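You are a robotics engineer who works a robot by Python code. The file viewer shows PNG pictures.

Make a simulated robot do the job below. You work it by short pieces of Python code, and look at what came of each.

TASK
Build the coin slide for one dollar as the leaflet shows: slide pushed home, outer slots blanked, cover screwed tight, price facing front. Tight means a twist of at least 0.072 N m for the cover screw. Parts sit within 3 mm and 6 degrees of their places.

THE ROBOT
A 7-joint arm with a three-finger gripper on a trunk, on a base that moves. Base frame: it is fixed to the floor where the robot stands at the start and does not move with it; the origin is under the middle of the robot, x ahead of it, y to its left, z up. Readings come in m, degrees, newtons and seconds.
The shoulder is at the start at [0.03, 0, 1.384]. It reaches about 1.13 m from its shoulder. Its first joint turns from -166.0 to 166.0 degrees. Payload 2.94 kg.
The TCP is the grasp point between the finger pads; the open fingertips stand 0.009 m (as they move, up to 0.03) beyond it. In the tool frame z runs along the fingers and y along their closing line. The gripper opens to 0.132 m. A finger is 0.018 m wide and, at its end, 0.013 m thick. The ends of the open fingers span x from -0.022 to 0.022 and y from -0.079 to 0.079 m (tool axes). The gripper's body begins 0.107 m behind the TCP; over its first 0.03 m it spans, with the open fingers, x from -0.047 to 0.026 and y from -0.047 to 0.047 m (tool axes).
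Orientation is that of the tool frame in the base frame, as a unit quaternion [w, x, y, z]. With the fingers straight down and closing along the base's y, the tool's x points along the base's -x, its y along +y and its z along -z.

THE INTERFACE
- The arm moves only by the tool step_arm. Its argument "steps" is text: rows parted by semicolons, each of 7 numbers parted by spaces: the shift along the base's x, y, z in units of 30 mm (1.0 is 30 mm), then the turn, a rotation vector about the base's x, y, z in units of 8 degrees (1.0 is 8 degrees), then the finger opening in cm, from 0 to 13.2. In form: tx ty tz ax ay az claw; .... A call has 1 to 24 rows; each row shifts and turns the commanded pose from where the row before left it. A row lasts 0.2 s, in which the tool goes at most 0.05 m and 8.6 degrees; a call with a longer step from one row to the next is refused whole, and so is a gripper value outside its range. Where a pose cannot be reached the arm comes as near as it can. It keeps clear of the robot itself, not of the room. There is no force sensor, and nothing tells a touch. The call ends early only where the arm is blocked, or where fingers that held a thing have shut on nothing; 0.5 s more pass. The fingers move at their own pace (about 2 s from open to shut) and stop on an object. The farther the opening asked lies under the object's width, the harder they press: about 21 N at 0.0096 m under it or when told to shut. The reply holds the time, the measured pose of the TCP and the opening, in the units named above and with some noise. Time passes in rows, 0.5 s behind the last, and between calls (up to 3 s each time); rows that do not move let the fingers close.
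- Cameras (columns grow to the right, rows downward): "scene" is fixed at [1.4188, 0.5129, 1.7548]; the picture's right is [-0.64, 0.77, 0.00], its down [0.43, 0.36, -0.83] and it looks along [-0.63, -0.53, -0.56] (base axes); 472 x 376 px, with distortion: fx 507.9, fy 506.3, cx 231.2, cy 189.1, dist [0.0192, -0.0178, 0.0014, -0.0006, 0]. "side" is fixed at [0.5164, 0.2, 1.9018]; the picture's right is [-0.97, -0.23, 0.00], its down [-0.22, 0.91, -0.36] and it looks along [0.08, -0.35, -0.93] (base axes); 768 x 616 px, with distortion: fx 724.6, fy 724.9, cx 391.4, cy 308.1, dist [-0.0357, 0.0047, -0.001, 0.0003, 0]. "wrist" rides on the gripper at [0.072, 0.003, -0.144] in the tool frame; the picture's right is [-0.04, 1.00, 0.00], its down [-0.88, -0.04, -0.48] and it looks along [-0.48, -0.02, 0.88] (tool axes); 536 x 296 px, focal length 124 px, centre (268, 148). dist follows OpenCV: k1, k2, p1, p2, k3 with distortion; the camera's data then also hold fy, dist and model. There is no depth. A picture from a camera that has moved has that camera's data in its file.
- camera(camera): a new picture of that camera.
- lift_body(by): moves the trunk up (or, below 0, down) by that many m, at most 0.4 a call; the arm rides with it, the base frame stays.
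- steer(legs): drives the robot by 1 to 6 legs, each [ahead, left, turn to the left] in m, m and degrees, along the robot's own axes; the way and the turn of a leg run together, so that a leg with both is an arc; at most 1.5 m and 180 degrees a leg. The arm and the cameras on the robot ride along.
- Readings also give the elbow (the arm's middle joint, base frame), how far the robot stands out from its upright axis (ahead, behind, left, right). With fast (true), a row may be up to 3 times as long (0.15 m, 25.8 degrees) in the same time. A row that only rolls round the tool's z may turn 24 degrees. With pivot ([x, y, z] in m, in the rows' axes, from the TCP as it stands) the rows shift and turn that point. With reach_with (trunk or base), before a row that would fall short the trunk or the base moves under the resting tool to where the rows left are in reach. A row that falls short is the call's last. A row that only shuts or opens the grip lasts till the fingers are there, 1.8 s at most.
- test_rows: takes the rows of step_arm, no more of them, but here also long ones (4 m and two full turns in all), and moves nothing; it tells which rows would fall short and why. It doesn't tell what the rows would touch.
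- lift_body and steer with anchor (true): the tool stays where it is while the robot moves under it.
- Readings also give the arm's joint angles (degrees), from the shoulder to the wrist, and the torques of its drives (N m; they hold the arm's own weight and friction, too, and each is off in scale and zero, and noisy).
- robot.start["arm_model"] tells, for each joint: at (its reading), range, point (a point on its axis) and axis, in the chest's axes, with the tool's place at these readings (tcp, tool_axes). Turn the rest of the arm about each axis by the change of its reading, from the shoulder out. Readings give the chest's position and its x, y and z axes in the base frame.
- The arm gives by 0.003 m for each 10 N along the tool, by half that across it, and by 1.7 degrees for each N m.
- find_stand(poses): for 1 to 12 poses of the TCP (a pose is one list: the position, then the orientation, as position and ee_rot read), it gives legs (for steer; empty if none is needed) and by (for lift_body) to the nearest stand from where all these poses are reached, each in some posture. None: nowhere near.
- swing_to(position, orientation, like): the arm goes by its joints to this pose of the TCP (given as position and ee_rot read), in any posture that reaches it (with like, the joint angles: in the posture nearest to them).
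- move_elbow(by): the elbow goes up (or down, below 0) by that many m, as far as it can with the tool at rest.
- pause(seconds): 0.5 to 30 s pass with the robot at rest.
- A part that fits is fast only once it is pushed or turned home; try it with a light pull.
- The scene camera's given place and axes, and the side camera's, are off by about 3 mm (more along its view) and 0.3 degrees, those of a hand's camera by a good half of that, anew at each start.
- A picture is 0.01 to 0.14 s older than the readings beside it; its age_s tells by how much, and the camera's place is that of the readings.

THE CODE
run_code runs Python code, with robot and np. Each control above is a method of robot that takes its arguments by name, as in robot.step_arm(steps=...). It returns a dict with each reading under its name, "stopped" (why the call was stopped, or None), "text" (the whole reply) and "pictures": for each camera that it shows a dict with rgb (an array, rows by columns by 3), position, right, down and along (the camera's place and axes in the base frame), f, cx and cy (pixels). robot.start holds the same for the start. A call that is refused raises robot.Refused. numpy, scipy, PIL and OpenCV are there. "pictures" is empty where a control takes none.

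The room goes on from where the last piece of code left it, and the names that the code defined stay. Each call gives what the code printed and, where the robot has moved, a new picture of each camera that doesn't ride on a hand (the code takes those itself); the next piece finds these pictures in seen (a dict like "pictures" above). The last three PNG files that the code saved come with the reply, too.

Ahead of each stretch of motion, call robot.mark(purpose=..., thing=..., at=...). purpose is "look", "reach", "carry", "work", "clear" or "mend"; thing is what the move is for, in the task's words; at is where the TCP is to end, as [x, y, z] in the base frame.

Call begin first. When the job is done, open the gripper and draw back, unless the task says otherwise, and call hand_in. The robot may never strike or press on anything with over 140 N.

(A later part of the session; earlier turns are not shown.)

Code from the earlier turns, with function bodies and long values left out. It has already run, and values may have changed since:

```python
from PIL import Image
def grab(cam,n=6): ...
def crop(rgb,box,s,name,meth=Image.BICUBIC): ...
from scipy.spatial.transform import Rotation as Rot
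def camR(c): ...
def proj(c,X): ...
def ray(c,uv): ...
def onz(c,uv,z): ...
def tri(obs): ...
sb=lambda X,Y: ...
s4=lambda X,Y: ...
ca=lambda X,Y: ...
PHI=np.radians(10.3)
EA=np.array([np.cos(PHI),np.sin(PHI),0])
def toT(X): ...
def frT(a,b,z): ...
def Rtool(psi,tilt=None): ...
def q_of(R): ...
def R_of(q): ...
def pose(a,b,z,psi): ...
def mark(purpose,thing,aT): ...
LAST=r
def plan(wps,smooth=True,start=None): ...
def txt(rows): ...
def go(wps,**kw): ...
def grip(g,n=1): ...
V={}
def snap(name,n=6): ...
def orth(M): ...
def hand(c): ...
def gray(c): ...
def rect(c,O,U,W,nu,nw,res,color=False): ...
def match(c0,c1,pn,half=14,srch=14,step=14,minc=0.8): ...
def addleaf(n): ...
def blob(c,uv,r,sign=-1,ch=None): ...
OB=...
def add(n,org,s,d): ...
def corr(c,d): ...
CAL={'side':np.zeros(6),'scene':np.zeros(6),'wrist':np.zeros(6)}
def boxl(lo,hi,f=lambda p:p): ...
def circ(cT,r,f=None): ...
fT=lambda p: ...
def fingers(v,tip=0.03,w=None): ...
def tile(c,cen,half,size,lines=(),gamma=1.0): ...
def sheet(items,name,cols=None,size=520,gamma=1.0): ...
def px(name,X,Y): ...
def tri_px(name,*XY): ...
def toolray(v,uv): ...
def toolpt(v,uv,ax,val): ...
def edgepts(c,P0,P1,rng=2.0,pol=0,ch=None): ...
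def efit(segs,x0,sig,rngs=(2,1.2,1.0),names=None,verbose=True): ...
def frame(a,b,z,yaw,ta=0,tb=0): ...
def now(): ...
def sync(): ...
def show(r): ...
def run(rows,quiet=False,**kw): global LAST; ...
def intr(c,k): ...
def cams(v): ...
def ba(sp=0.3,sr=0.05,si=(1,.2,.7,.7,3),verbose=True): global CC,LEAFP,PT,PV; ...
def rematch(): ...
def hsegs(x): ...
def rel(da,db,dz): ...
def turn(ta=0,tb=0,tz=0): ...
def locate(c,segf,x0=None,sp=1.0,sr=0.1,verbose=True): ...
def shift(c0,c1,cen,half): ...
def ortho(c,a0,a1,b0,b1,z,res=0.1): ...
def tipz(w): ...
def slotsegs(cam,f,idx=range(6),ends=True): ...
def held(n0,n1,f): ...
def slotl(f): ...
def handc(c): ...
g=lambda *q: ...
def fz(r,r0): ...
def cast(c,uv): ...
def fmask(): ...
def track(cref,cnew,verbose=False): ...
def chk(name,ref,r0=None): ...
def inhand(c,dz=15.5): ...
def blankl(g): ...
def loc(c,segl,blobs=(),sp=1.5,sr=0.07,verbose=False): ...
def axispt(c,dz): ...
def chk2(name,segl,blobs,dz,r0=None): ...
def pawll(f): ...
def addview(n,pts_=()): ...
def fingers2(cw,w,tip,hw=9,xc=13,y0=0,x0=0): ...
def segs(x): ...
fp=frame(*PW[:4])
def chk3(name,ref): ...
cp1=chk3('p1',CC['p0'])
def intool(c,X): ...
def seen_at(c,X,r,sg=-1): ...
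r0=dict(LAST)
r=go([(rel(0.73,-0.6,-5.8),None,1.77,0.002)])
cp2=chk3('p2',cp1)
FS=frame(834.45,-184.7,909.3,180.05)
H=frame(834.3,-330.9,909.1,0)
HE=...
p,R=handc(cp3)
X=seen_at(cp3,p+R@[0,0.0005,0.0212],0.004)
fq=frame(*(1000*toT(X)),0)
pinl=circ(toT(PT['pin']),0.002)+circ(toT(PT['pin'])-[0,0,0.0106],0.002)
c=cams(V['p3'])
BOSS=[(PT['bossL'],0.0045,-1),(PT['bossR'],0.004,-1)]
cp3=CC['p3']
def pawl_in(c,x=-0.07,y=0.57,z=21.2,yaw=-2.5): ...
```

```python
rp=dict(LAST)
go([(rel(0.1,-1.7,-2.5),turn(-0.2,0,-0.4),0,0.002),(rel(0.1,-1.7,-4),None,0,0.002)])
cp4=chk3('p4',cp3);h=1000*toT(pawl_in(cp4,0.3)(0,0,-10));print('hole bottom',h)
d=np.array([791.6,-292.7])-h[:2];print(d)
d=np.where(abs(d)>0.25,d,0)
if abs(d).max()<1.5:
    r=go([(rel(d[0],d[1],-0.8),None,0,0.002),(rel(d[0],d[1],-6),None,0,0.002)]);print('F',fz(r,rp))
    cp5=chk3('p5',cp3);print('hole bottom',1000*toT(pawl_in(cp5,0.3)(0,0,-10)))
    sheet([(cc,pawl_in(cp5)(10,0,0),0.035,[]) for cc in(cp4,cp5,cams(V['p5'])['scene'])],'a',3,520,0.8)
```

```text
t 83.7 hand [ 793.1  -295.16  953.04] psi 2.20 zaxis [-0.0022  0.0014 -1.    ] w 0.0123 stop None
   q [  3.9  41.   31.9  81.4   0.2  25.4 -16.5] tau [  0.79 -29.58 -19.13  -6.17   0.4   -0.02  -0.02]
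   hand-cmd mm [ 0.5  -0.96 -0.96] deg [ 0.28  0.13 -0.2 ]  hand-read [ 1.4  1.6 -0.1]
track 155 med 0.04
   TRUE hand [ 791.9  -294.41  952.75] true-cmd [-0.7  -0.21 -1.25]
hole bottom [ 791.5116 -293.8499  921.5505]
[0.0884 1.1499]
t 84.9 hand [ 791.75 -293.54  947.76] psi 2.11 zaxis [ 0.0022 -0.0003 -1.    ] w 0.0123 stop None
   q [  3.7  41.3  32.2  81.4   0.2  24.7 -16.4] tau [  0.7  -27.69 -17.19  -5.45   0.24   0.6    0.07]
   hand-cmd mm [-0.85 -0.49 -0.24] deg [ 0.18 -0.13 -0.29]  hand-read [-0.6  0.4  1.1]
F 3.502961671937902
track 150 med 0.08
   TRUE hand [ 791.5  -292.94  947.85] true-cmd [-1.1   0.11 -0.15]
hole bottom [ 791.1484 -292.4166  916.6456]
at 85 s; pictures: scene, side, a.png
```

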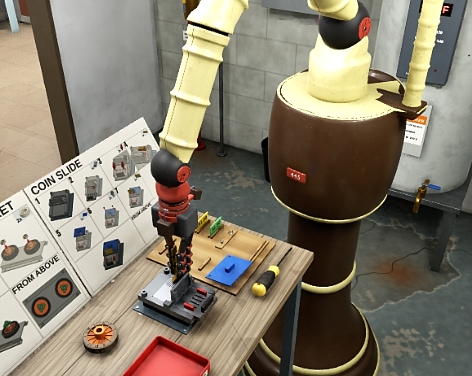

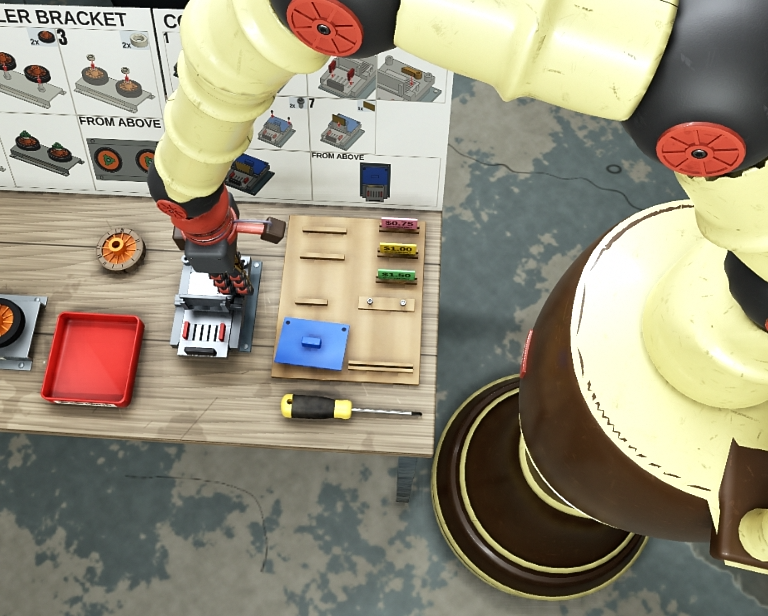

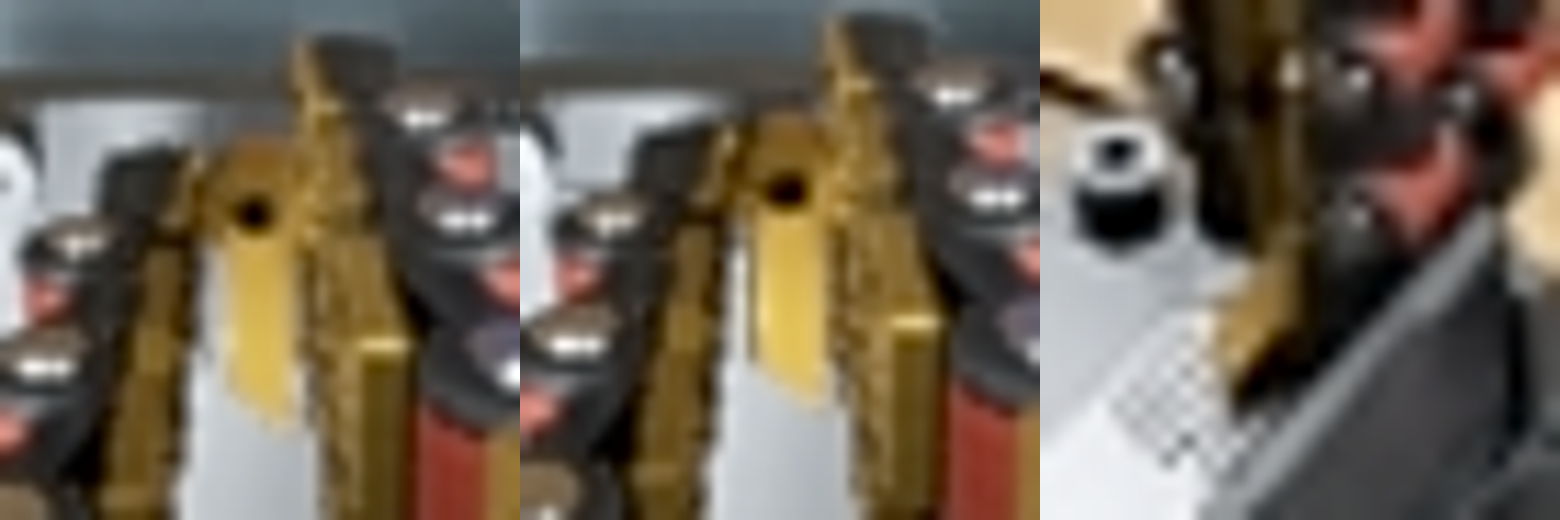

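```python
def raw(names,box,s,name,cam='wrist',gamma=0.7):
    W=int((box[2]-box[0])*s);Hh=int((box[3]-box[1])*s);im=Image.new('RGB',(W*len(names),Hh))
    for i,n in enumerate(names):
        im.paste(Image.fromarray((255*(V[n][cam]['rgb']/255.)**gamma).astype(np.uint8)).crop(box).resize((W,Hh),Image.BICUBIC),(i*W,0))
    im.save(name+'.png')
raw(['p3','p4','p5'],(254,120,286,164),16,'a')
raw(['p3','p4','p5'],(158,258,196,296),13.5,'b','scene')
raw(['p3','p4','p5'],(208,268,258,318),10,'c','side')
for n in('p3','p4','p5'): print(V[n]['wrist']['rgb'][143:150,263:277].mean(0)[:,0].round(0))
```

```text
[ 56.  86. 115. 206. 208. 206. 208. 208. 206. 183. 122.  81. 112. 104.]
[ 43.  77. 150. 185. 200. 201. 202. 202. 199. 177. 124.  81. 111. 101.]
[ 46. 112. 199. 133. 215. 217. 211. 211. 209. 189. 120.  83. 116. 107.]
at 85 s; pictures: a.png, b.png, c.png
```

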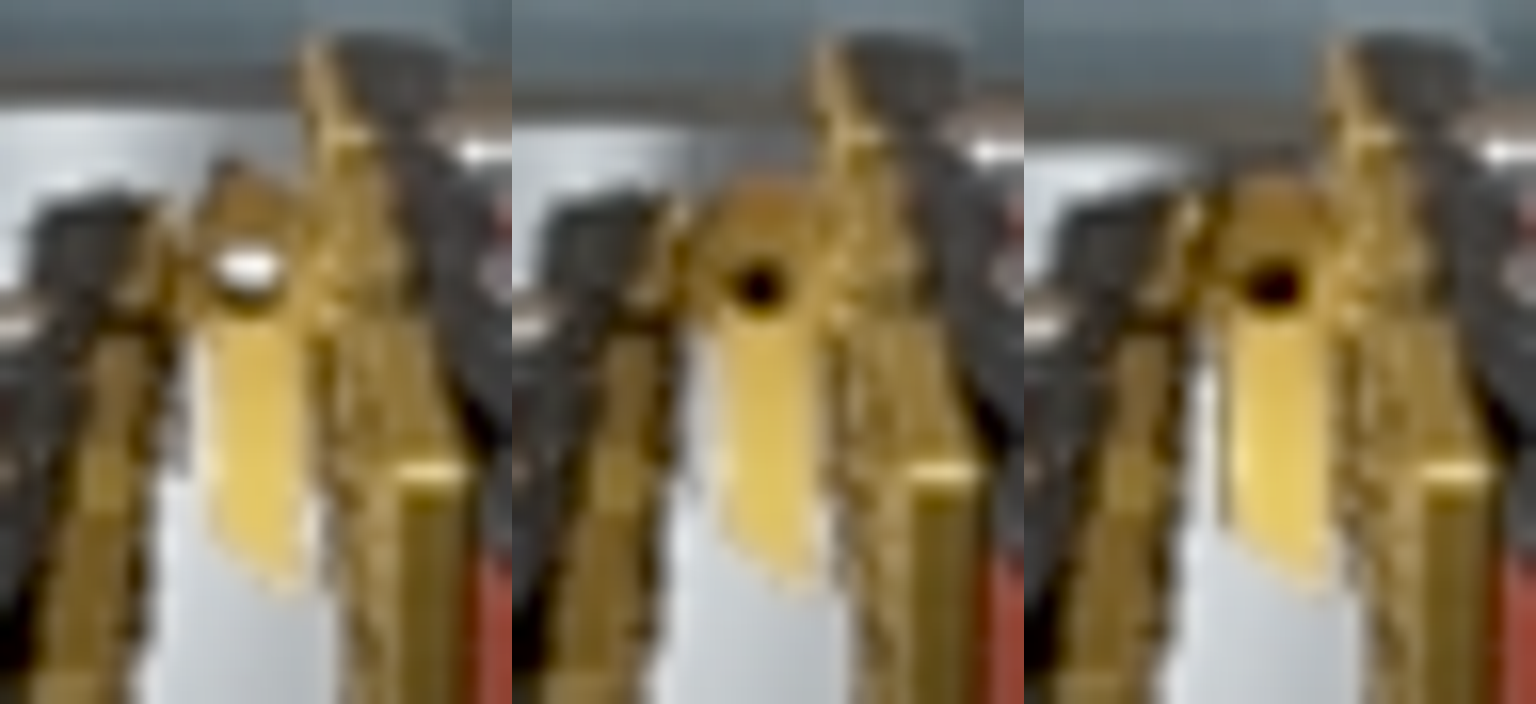

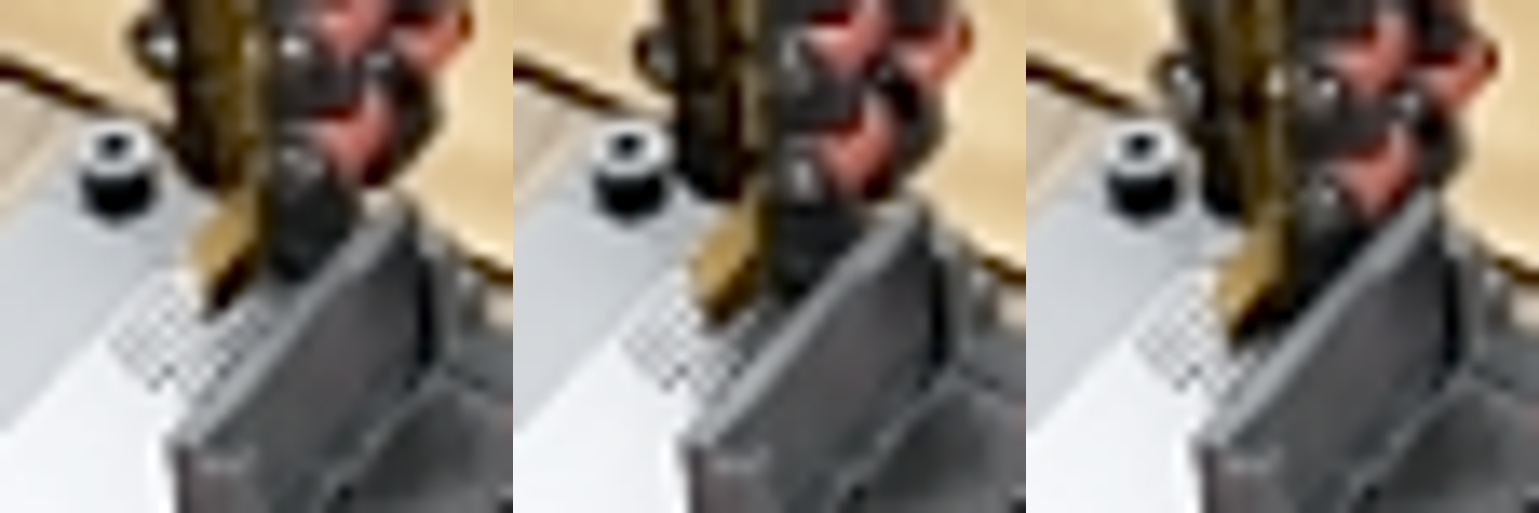

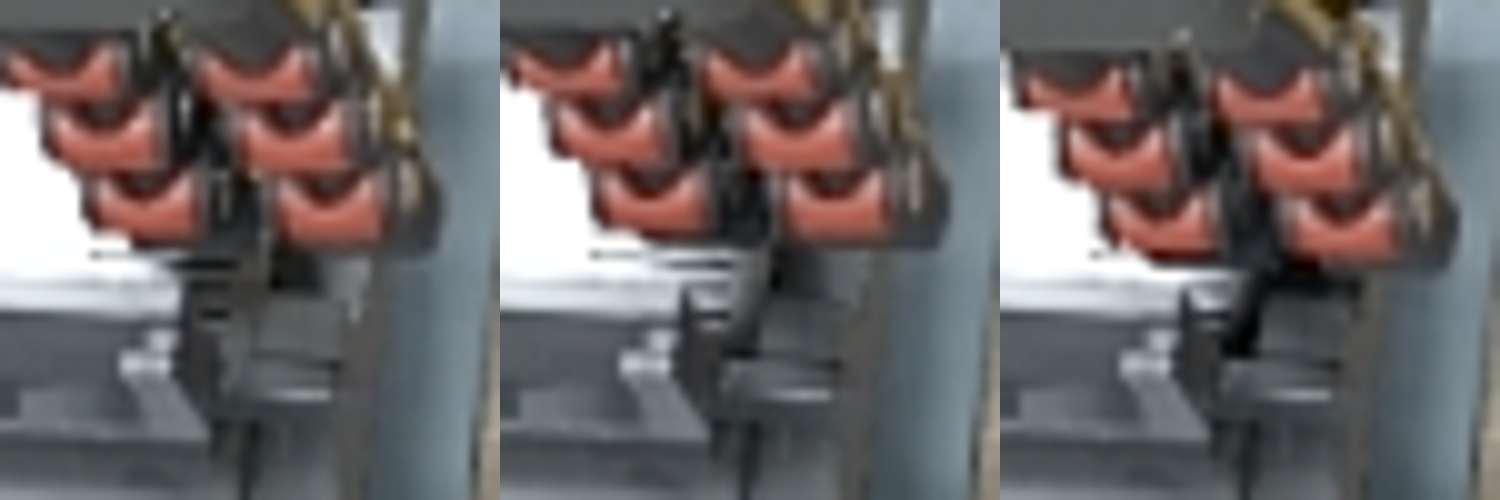

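```python
def force(r,r0):
    """rough (outward, up) force at the fingertips from joints 2,3,4,6"""
    q=np.radians(r['joint angles']);p=np.array(r['position'])-[0,0,0.03];sh=np.array(r['chest position'])+[0.027,0.003,0]
    P=np.array([np.linalg.norm((p-sh)[:2]),p[2]-sh[2]]);J=[np.zeros(2)];a=np.cumsum(q[1:4])
    for L,t in zip((0.2236,0.2275,0.4192),a): J.append(J[-1]+L*np.array([np.sin(t),np.cos(t)]))
    A=np.array([[-(P-j)[1],(P-j)[0]] for j in J]);w=1/np.array([.7,.6,.5,.15])
    d=np.array(r['joint torques'])[[1,2,3,5]]-np.array(r0['joint torques'])[[1,2,3,5]]
    return np.linalg.lstsq(A*w[:,None],d*w,rcond=None)[0].round(1)
print('before',force(LAST,rp))
r=go([(rel(1.0,-0.2,-3),None,0,0.0015)]);print('F',force(r,rp))
cp6=chk3('p6',cp5);print('hole bottom',1000*toT(pawl_in(cp6,0.3)(0,0,-10)))
raw(['p4','p5','p6'],(254,120,286,164),16,'a')
```

```text
before [1.2 2. ]
t 85.9 hand [ 791.94 -293.23  944.33] psi 2.08 zaxis [-0.0024  0.001  -1.    ] w 0.0123 stop None
   q [  3.8  41.9  32.2  80.9   0.3  24.9 -16.5] tau [  1.57 -28.88 -19.3   -6.28   0.18   0.13  -0.07]
   hand-cmd mm [-1.66  0.02 -0.67] deg [ 0.26  0.14 -0.32]  hand-read [-0.1  1.3  1.6]
F [0.1 0.3]
track 157 med 0.07
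   TRUE hand [ 791.43 -293.31  944.17] true-cmd [-2.17 -0.06 -0.83]
hole bottom [ 791.0217 -292.7609  912.9691]
at 86 s; pictures: scene, side, a.png
```

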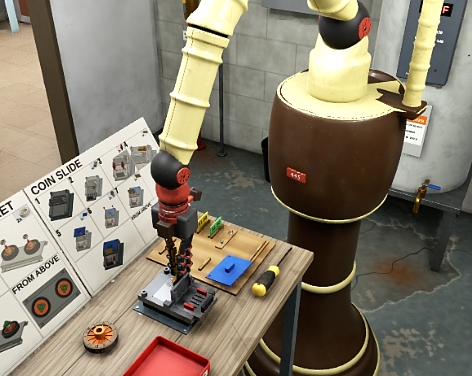

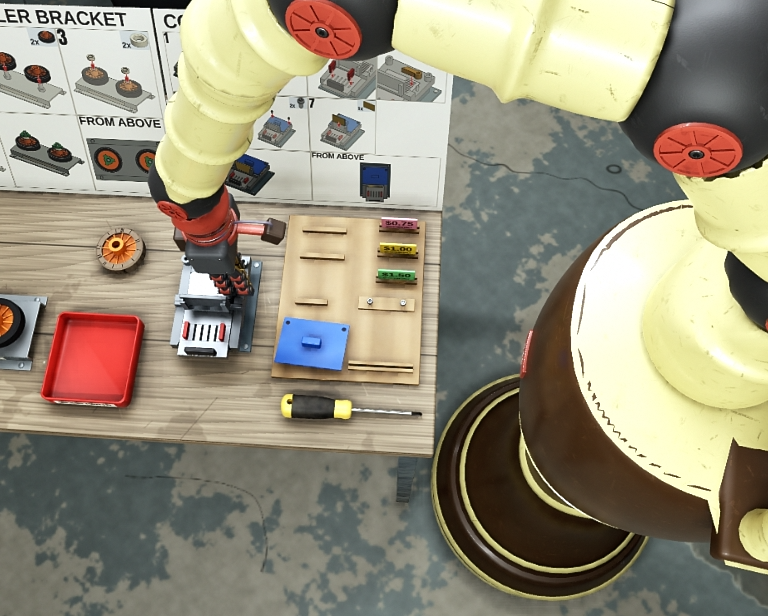

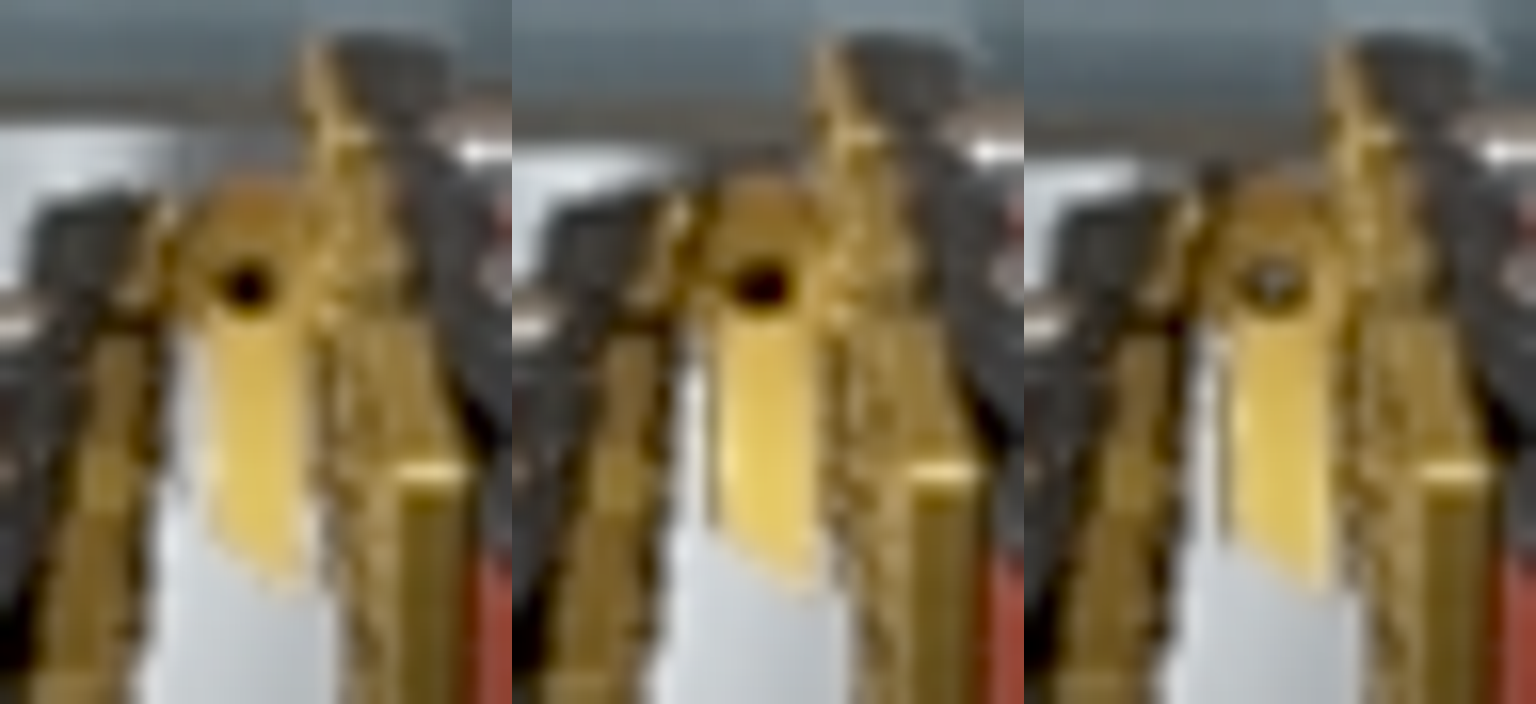

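```python
r=go([(rel(0,0,-5.5),None,0,0.002)]);print('F',force(r,rp))
cp7=chk3('p7',cp6);print('hole bottom',1000*toT(pawl_in(cp7,0.3)(0,0,-10)))
raw(['p5','p6','p7'],(254,120,286,164),16,'a')
```

```text
t 87.0 hand [ 792.8  -294.23  940.29] psi 2.12 zaxis [-0.0029  0.0006 -1.    ] w 0.0123 stop None
   q [  3.7  42.6  32.1  80.4   0.2  24.9 -16.4] tau [  0.1  -25.74 -17.8   -6.04   0.09  -0.51   0.04]
   hand-cmd mm [-0.8  -0.98  0.79] deg [ 0.23  0.16 -0.28]  hand-read [ 0.   0.2 -0.2]
F [-2.8  8.1]
track 155 med 0.07
   TRUE hand [ 792.29 -293.26  940.32] true-cmd [-1.31 -0.01  0.82]
hole bottom [ 791.868  -292.7413  909.1213]
at 87 s; pictures: scene, side, a.png
```

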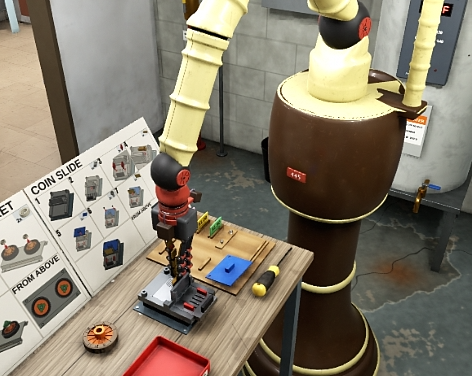

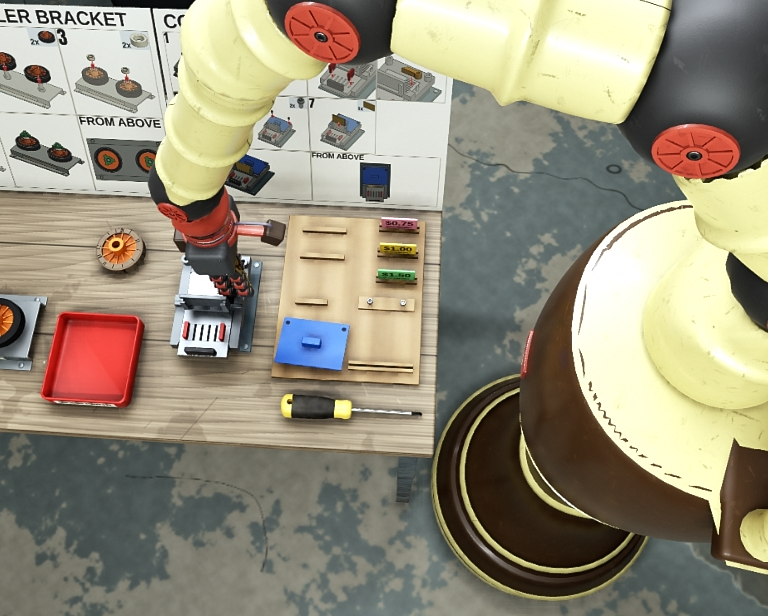

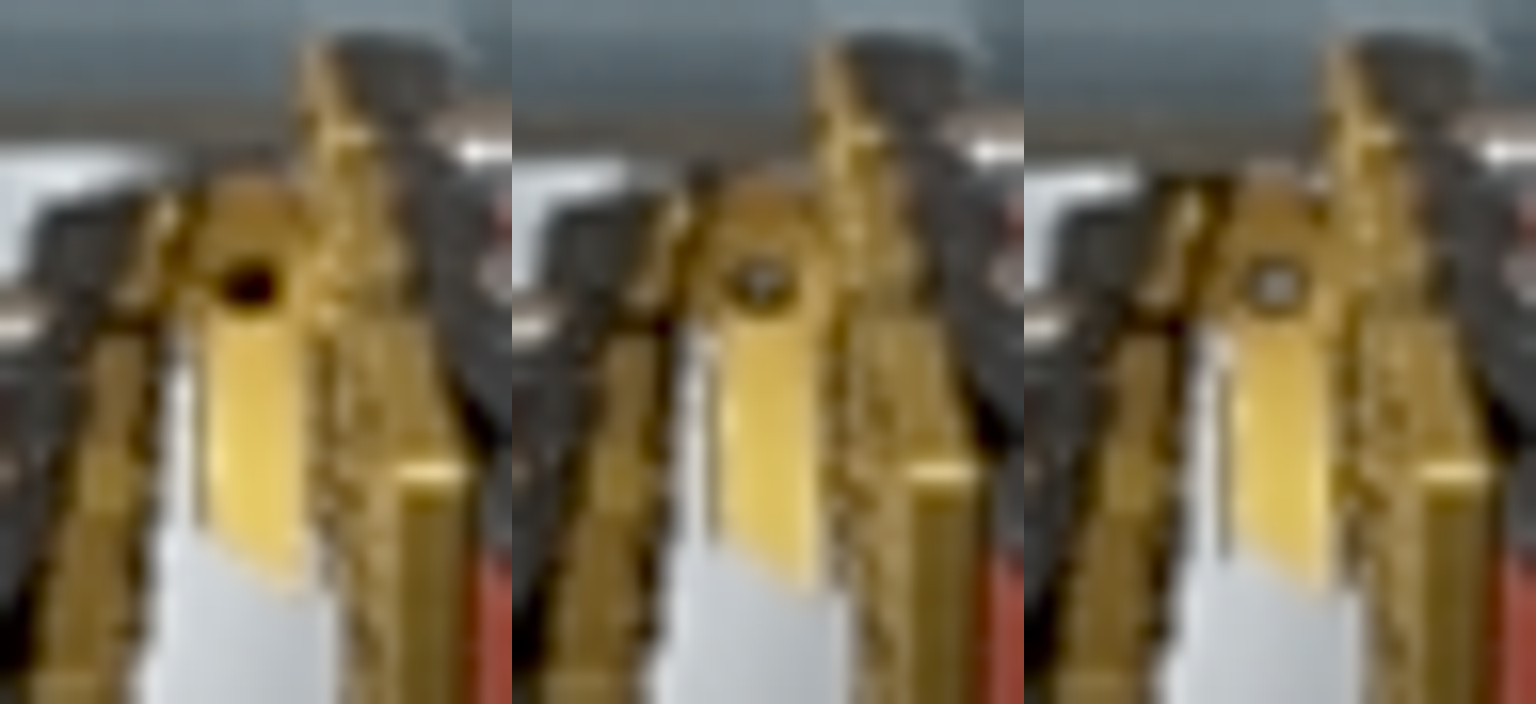

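```python
BLU=(-1,-0.2,1)
def frame2(a,b,z,yaw,pitch=0,roll=0):
    R=Rot.from_euler('ZXY',[yaw,pitch,roll],degrees=True)
    f=lambda *p: frT(*((np.array([a,b,z])+R.apply(np.ravel(p).astype(float)))/1000));f.R=R;return f
def segs(x):
    f=frame2(*x[:6]);w,b0,b1=x[6]/2,x[7],x[8];S=[]
    for n in('side','scene','v1','v2','v4','b3','c2','p3'):
        c=CC[n];S+=[(c,f(w,b0+4,0),f(w,b1-4,0),0,BLU),(c,f(-w,b0+4,0),f(-w,b1-4,0),0,BLU),(c,f(-w+4,b1,0),f(w-4,b1,0),0,BLU)]
        if n in('side','scene','p3'): S+=[(c,f(-w+4,b0,0),f(w-4,b0,0),0,BLU)]
        for sx in(-43,43):
            if n in('side','p3','v4','c2','b3'):
                for t in np.radians(np.arange(0,360,60)):
                    m=np.array([sx+np.cos(t)*x[9],np.sin(t)*x[9],0]);d=np.array([-np.sin(t),np.cos(t),0])*.4;S.append((c,f(m-d),f(m+d),0,(0,0.3,1)))
    return S
import io,contextlib
def quiet(fn,*a,**k):
    b=io.StringIO()
    with contextlib.redirect_stdout(b): r=fn(*a,**k)
    print(b.getvalue().split('\n')[0]);return r
CV=quiet(efit,segs,[679.5,-250.4,876.4,-4.4,9,0,100,-8,66,3],[3]*10,rngs=(1.5,1,1),names='a b z yaw pitch roll w b0 b1 r'.split())
fc=frame2(*CV[:6])
def coverl(f): return [np.array([f(x,y,0) for x,y in[(50,CV[7]),(50,CV[8]),(-50,CV[8]),(-50,CV[7]),(50,CV[7])]])]+[np.array([f(sx+3*np.cos(t),3*np.sin(t),0) for t in np.linspace(0,6.3,20)]) for sx in(-43,43)]
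hb_=boxl((-14,25,0),(14,35,14),fc)
sheet([(CC[n],fc(0,30,5),0.035,[('red',hb_)]) for n in('side','scene','v4','b3','p3','v6')],'a',3,520,0.8)
```

```text
a=679.18(0.03)  b=-250.35(0.06)  z=875.84(0.08)  yaw=-4.46(0.04)  pitch=7.78(0.11)  roll=1.05(0.08)  w=100.79(0.06)  b0=-9.23(0.08)  b1=67.42(0.08)  r=2.84(0.05)
at 87 s; pictures: a.png
```

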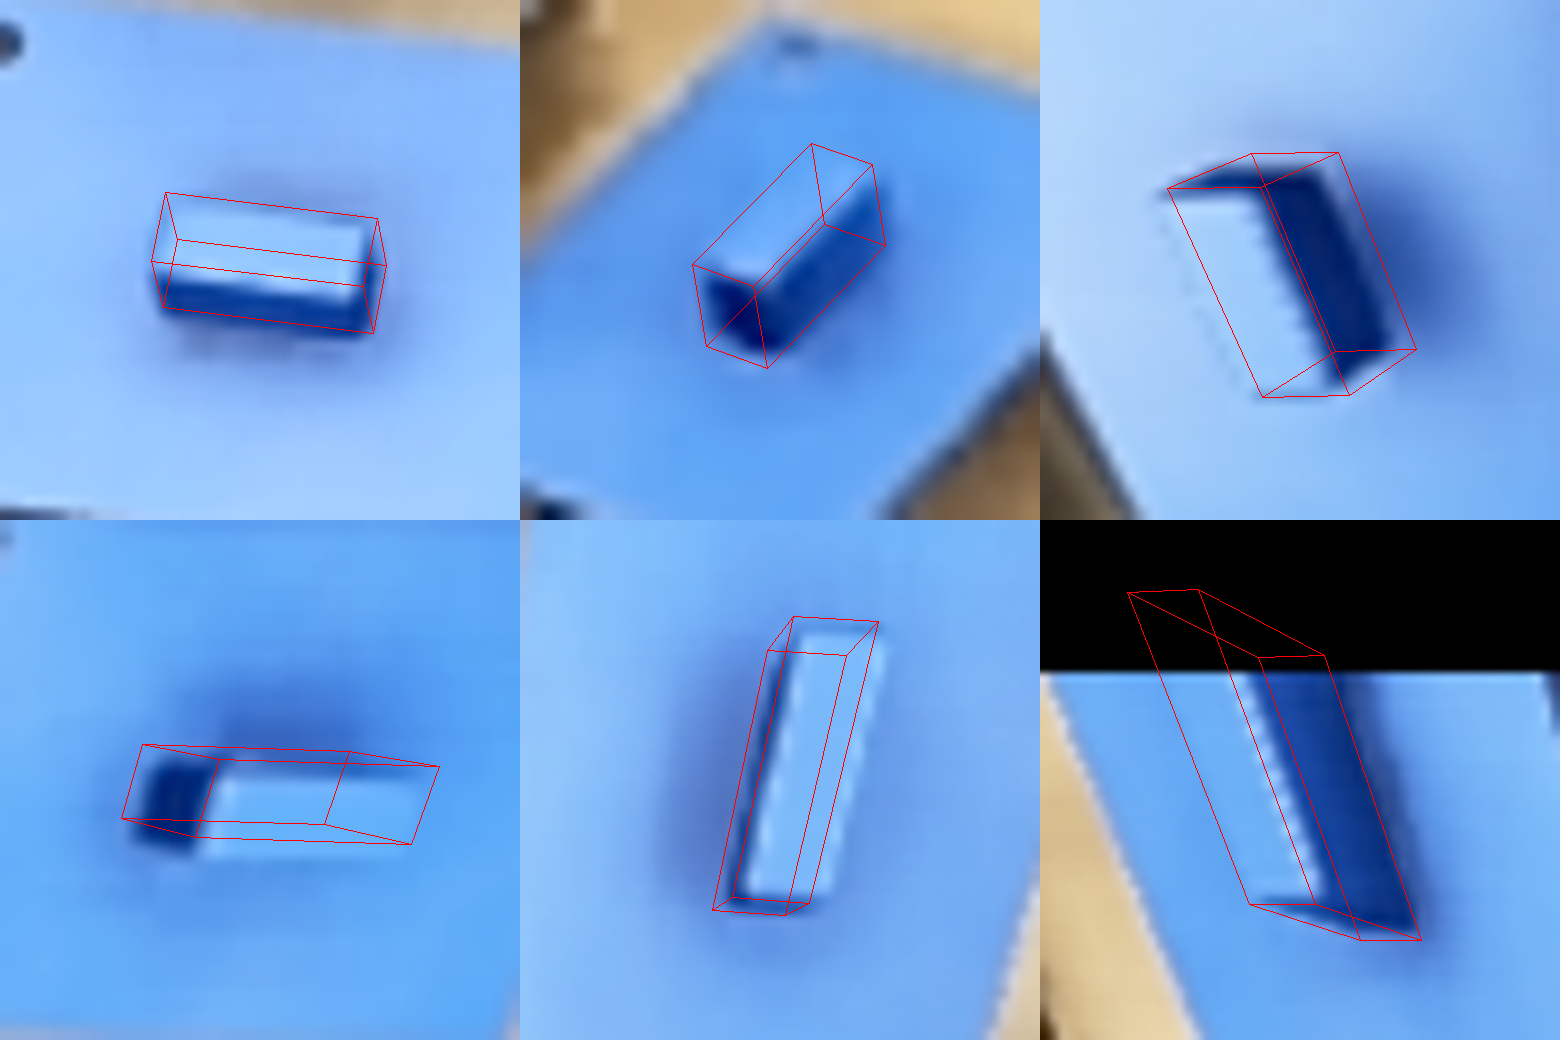

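```python
RT=Rot.from_euler('z',PHI)
Rcov=RT*fc.R*RT.inv()*Rtool(0)
mark('clear','pawl',rel(0,0,40))
run([np.r_[frT(-0.3,-0.2,1.0)/1000,0,0,0,1.6],np.r_[np.zeros(6),1.6]])
snap('p8',3)
mark('reach','cover',toT(fc(0,32,27.6)))
go([(rel(0,0,7),None,1.6,0.0025),(rel(0,-2,30),None,1.6,0.012),((0.70,-0.235,0.958),Rcov,2.4,0.025),(tuple(toT(fc(0,32,46))+[0.0007,0.001,0.0008]),None,2.4,0.012)])
v=snap('k0');c=cams(v)
fpp=frame(791.6,-292.7,919.1,0)
sheet([(c[k],fc(0,32,10),0.065,[('red',coverl(fc)+boxl((-13,27,0),(13,37,14),fc)),('cyan',fingers2(c['wrist'],24,25.5))]) for k in c]+[(c[k],fpp(12,0,0),0.04,[('lime',pawll(fpp))][:m]) for k,m in(('side',1),('side',0),('scene',1))],'a',3,520,0.9)
```

```text
t 87.8 hand [ 792.34 -293.83  938.28] psi 2.14 zaxis [-0.0004 -0.0078 -1.    ] w 0.0152 stop None
   q [  3.5  42.5  32.3  80.6  -0.9  24.4 -15.1] tau [  1.58 -30.37 -18.78  -6.08   0.29  -0.04  -0.07]
   hand-cmd mm [-0.96 -0.38 -2.22] deg [-0.25  0.02 -0.26]  hand-read [0.4 1.5 0.8]
t 91.3 hand [ 681.28 -224.38  926.95] psi -4.69 zaxis [-0.0076  0.1332 -0.9911] w 0.0237 stop None
   q [  3.1  31.9  43.9  91.6  27.4  16.2 -35.3] tau [  0.31 -24.31 -16.32  -3.32   0.34   0.34  -0.07]
   hand-cmd mm [-1.42 -0.37  0.41] deg [-0.18  0.04 -0.38]  hand-read [0.8 1.7 2.4]
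at 91 s; pictures: scene, side, a.png
```

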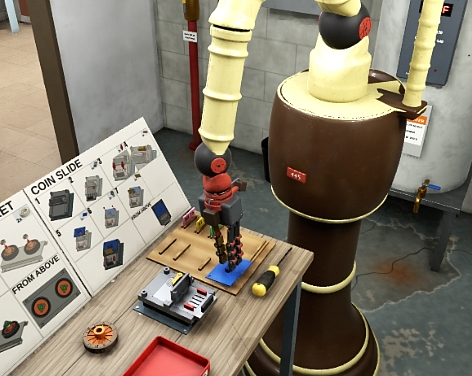

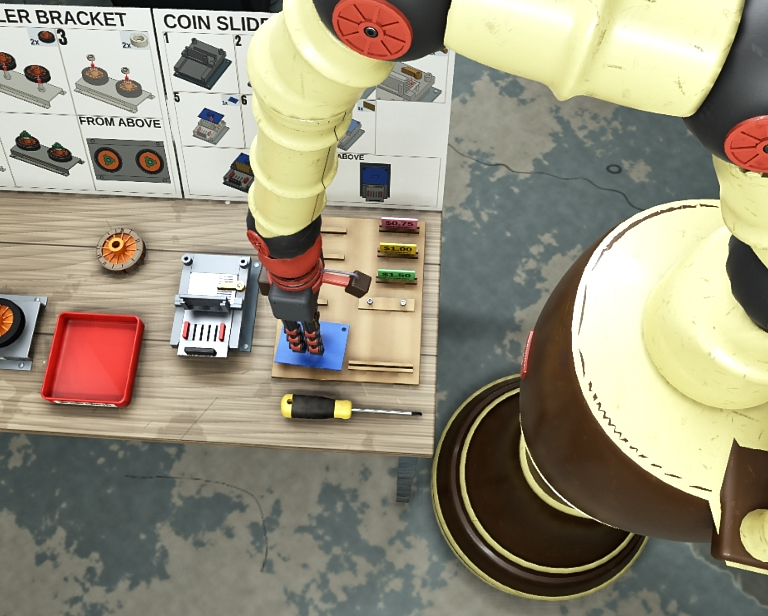

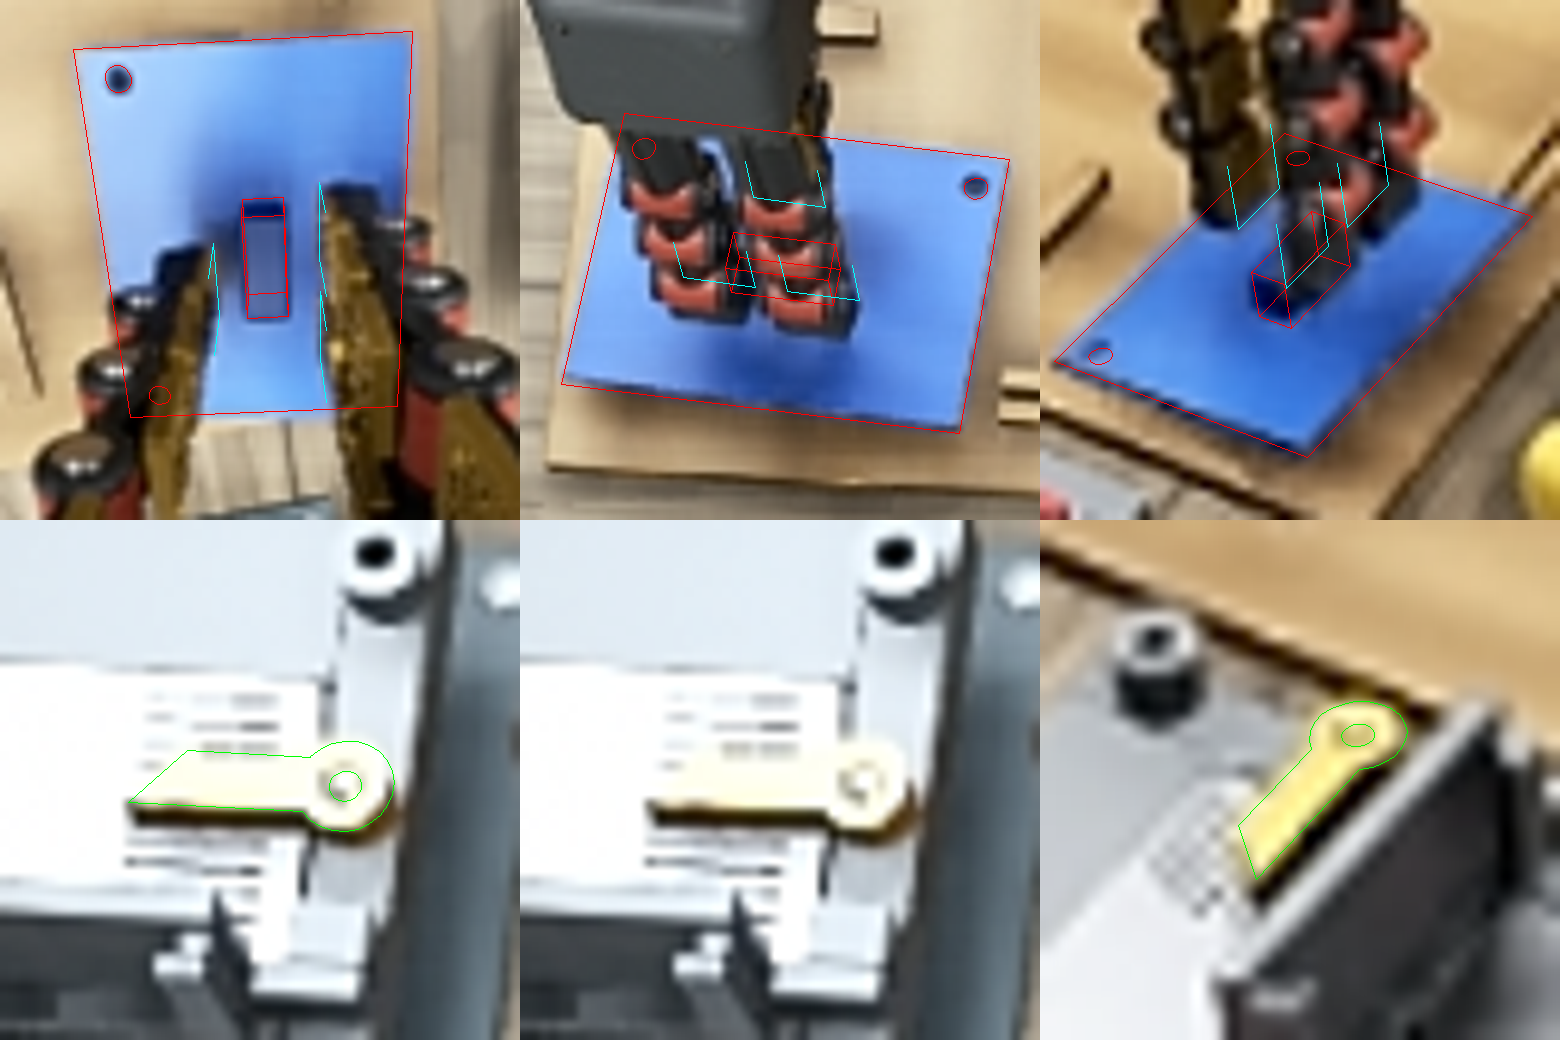

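```python
O,nn=LEAFP; U=EA-nn*(EA@nn);U/=np.linalg.norm(U);W=np.cross(nn,U);O1=frT(0.48,-0.466,0.862);O1=O1-nn*((O1-O)@nn)
def leaf(c,u0,u1,w0,w1,res=0.15):
    return rect(c,O1+U*u1/1000+W*w1/1000,-U,-W,int((u1-u0)/res),int((w1-w0)/res),res/1000,True)[0]
a=leaf(CC['side'],15,125,170,270);b=leaf(CC['scene'],15,125,170,270)
c1=leaf(CC['p3'],290,400,85,185);c2=leaf(CC['p3'],240,350,5,105)
Image.fromarray(np.vstack([np.hstack([a,b]),np.hstack([c1,c2])])).save('a.png')
```

```text
at 91 s; pictures: a.png
```

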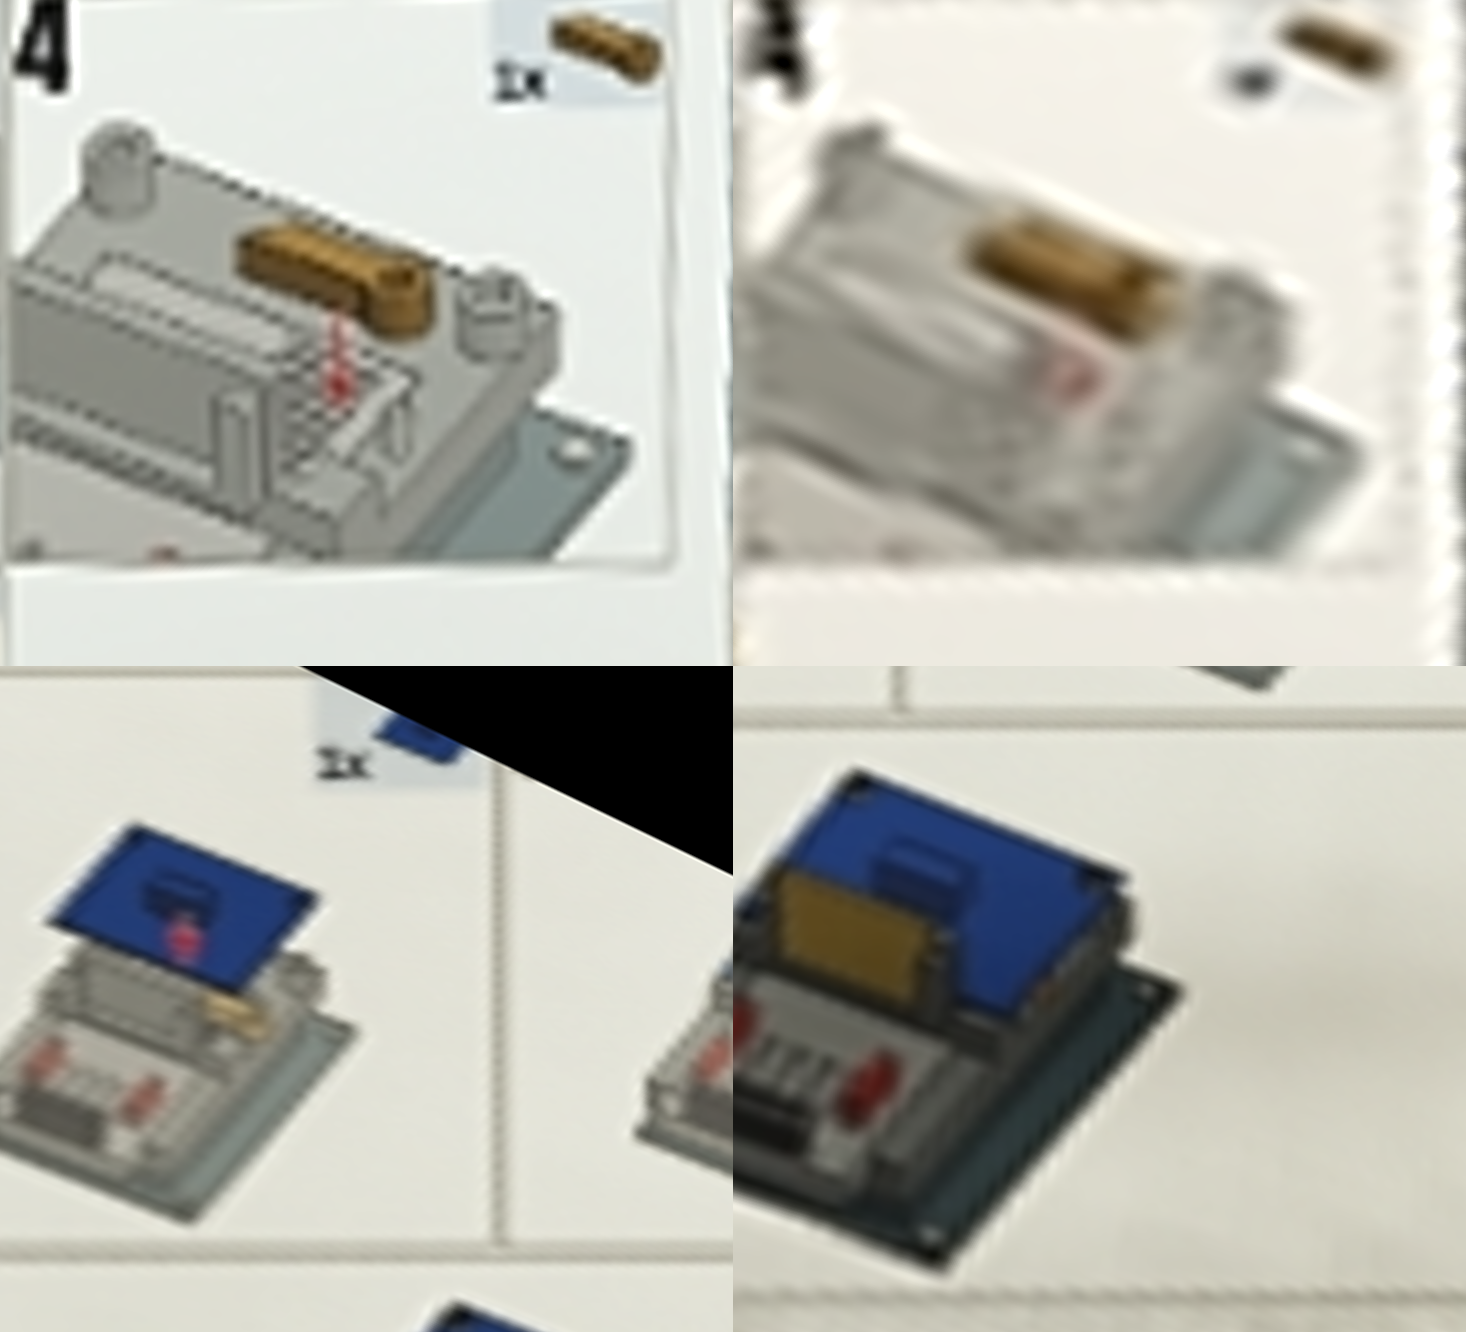

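```python
w_=CV[6]/2
CE=lambda f:[(f(-w_,CV[7]+4,0),f(-w_,CV[8]-4,0),0,BLU),(f(-45,CV[7],0),f(15,CV[7],0),0,BLU),(f(-45,CV[8],0),f(-20,CV[8],0),0,BLU),(f(w_,18,0),f(w_,40,0),0,BLU)]
ck0=loc(cams(V['k0'])['wrist'],CE(fc),[(fc(-43,0,0),0.0045,-1)],verbose=True)
d=1000*toT(fc(0,32,28))-axispt(ck0,0);print(d)
go([(rel(*d),turn(0.15,0,0.3),2.4,0.006)]);grip(0)
v=snap('k1');ck1=loc(cams(v)['wrist'],CE(fc),[(fc(-43,0,0),0.0045,-1)]);print('handle base in tool',intool(ck1,fc(0,32,0)))
mark('carry','cover',(0.8344,-0.2989,0.952))
go([(rel(0,-2,15),None,0,0.007),((0.72,-0.28,0.975),Rtool(-1.5,frT(2.5,0,0)),0,0.022),((0.815,-0.306,0.982),Rtool(0.2),0,0.025),((0.8352,-0.3015,0.968),None,0,0.009)])
v=snap('k2');c=cams(v)
def carried(c0,c1,f):
    p0,R0=handc(c0);p,R=handc(c1);return lambda *q:p+R@R0.T@(f(*q)-p0)
g=carried(ck1,c['wrist'],fc)
bossl=circ(toT(PT['bossL']),0.0025)+circ(toT(PT['bossR']),0.0025)
sheet([(c[k],g(0,30,-8),0.075,[('red',coverl(g)),('lime',bossl)][:m]) for m in(2,0) for k in c],'a',3,520,0.8)
```

```text
loc [-0.23 -0.55  1.18 -0.04 -0.03  0.07] [0.13, 0.05, -0.13, -0.2, -0.3]
[  0.6329   1.806  -17.6795]
t 92.3 hand [ 681.28 -221.47  909.21] psi -4.02 zaxis [-0.0061  0.1366 -0.9906] w 0.0237 stop None
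   q [  2.9  33.3  45.8  89.2  30.   15.5 -38.3] tau [  1.06 -24.47 -16.    -4.14   0.35   0.3   -0.09]
   hand-cmd mm [-2.05  0.73  0.35] deg [-0.14 -0.14 -0.01]  hand-read [-0.7  2.   1.2]
t 93.4 hand [ 682.26 -222.65  909.2 ] psi -4.10 zaxis [-0.0058  0.1352 -0.9908] w 0.012 stop None
   q [  2.8  33.4  45.7  89.2  29.8  15.5 -38.1] tau [  0.17 -24.63 -16.13  -3.61   0.38   0.31  -0.1 ]
   hand-cmd mm [-1.08 -0.44  0.33] deg [-0.21 -0.14 -0.09]  hand-read [-0.   1.1  1.5]
handle base in tool [-0.02 -0.26 28.81]
t 96.9 hand [ 834.04 -302.91  966.81] psi -0.26 zaxis [ 0.0044  0.0028 -1.    ] w 0.012 stop None
   q [  3.7  44.8  27.1  77.5   0.6  30.1 -14.4] tau [  0.46 -32.32 -20.4   -7.85   0.31   0.05   0.01]
   hand-cmd mm [-1.16 -1.41 -1.19] deg [ 0.16 -0.25 -0.46]  hand-read [-0.3  1.3  1.3]
at 97 s; pictures: scene, side, a.png
```

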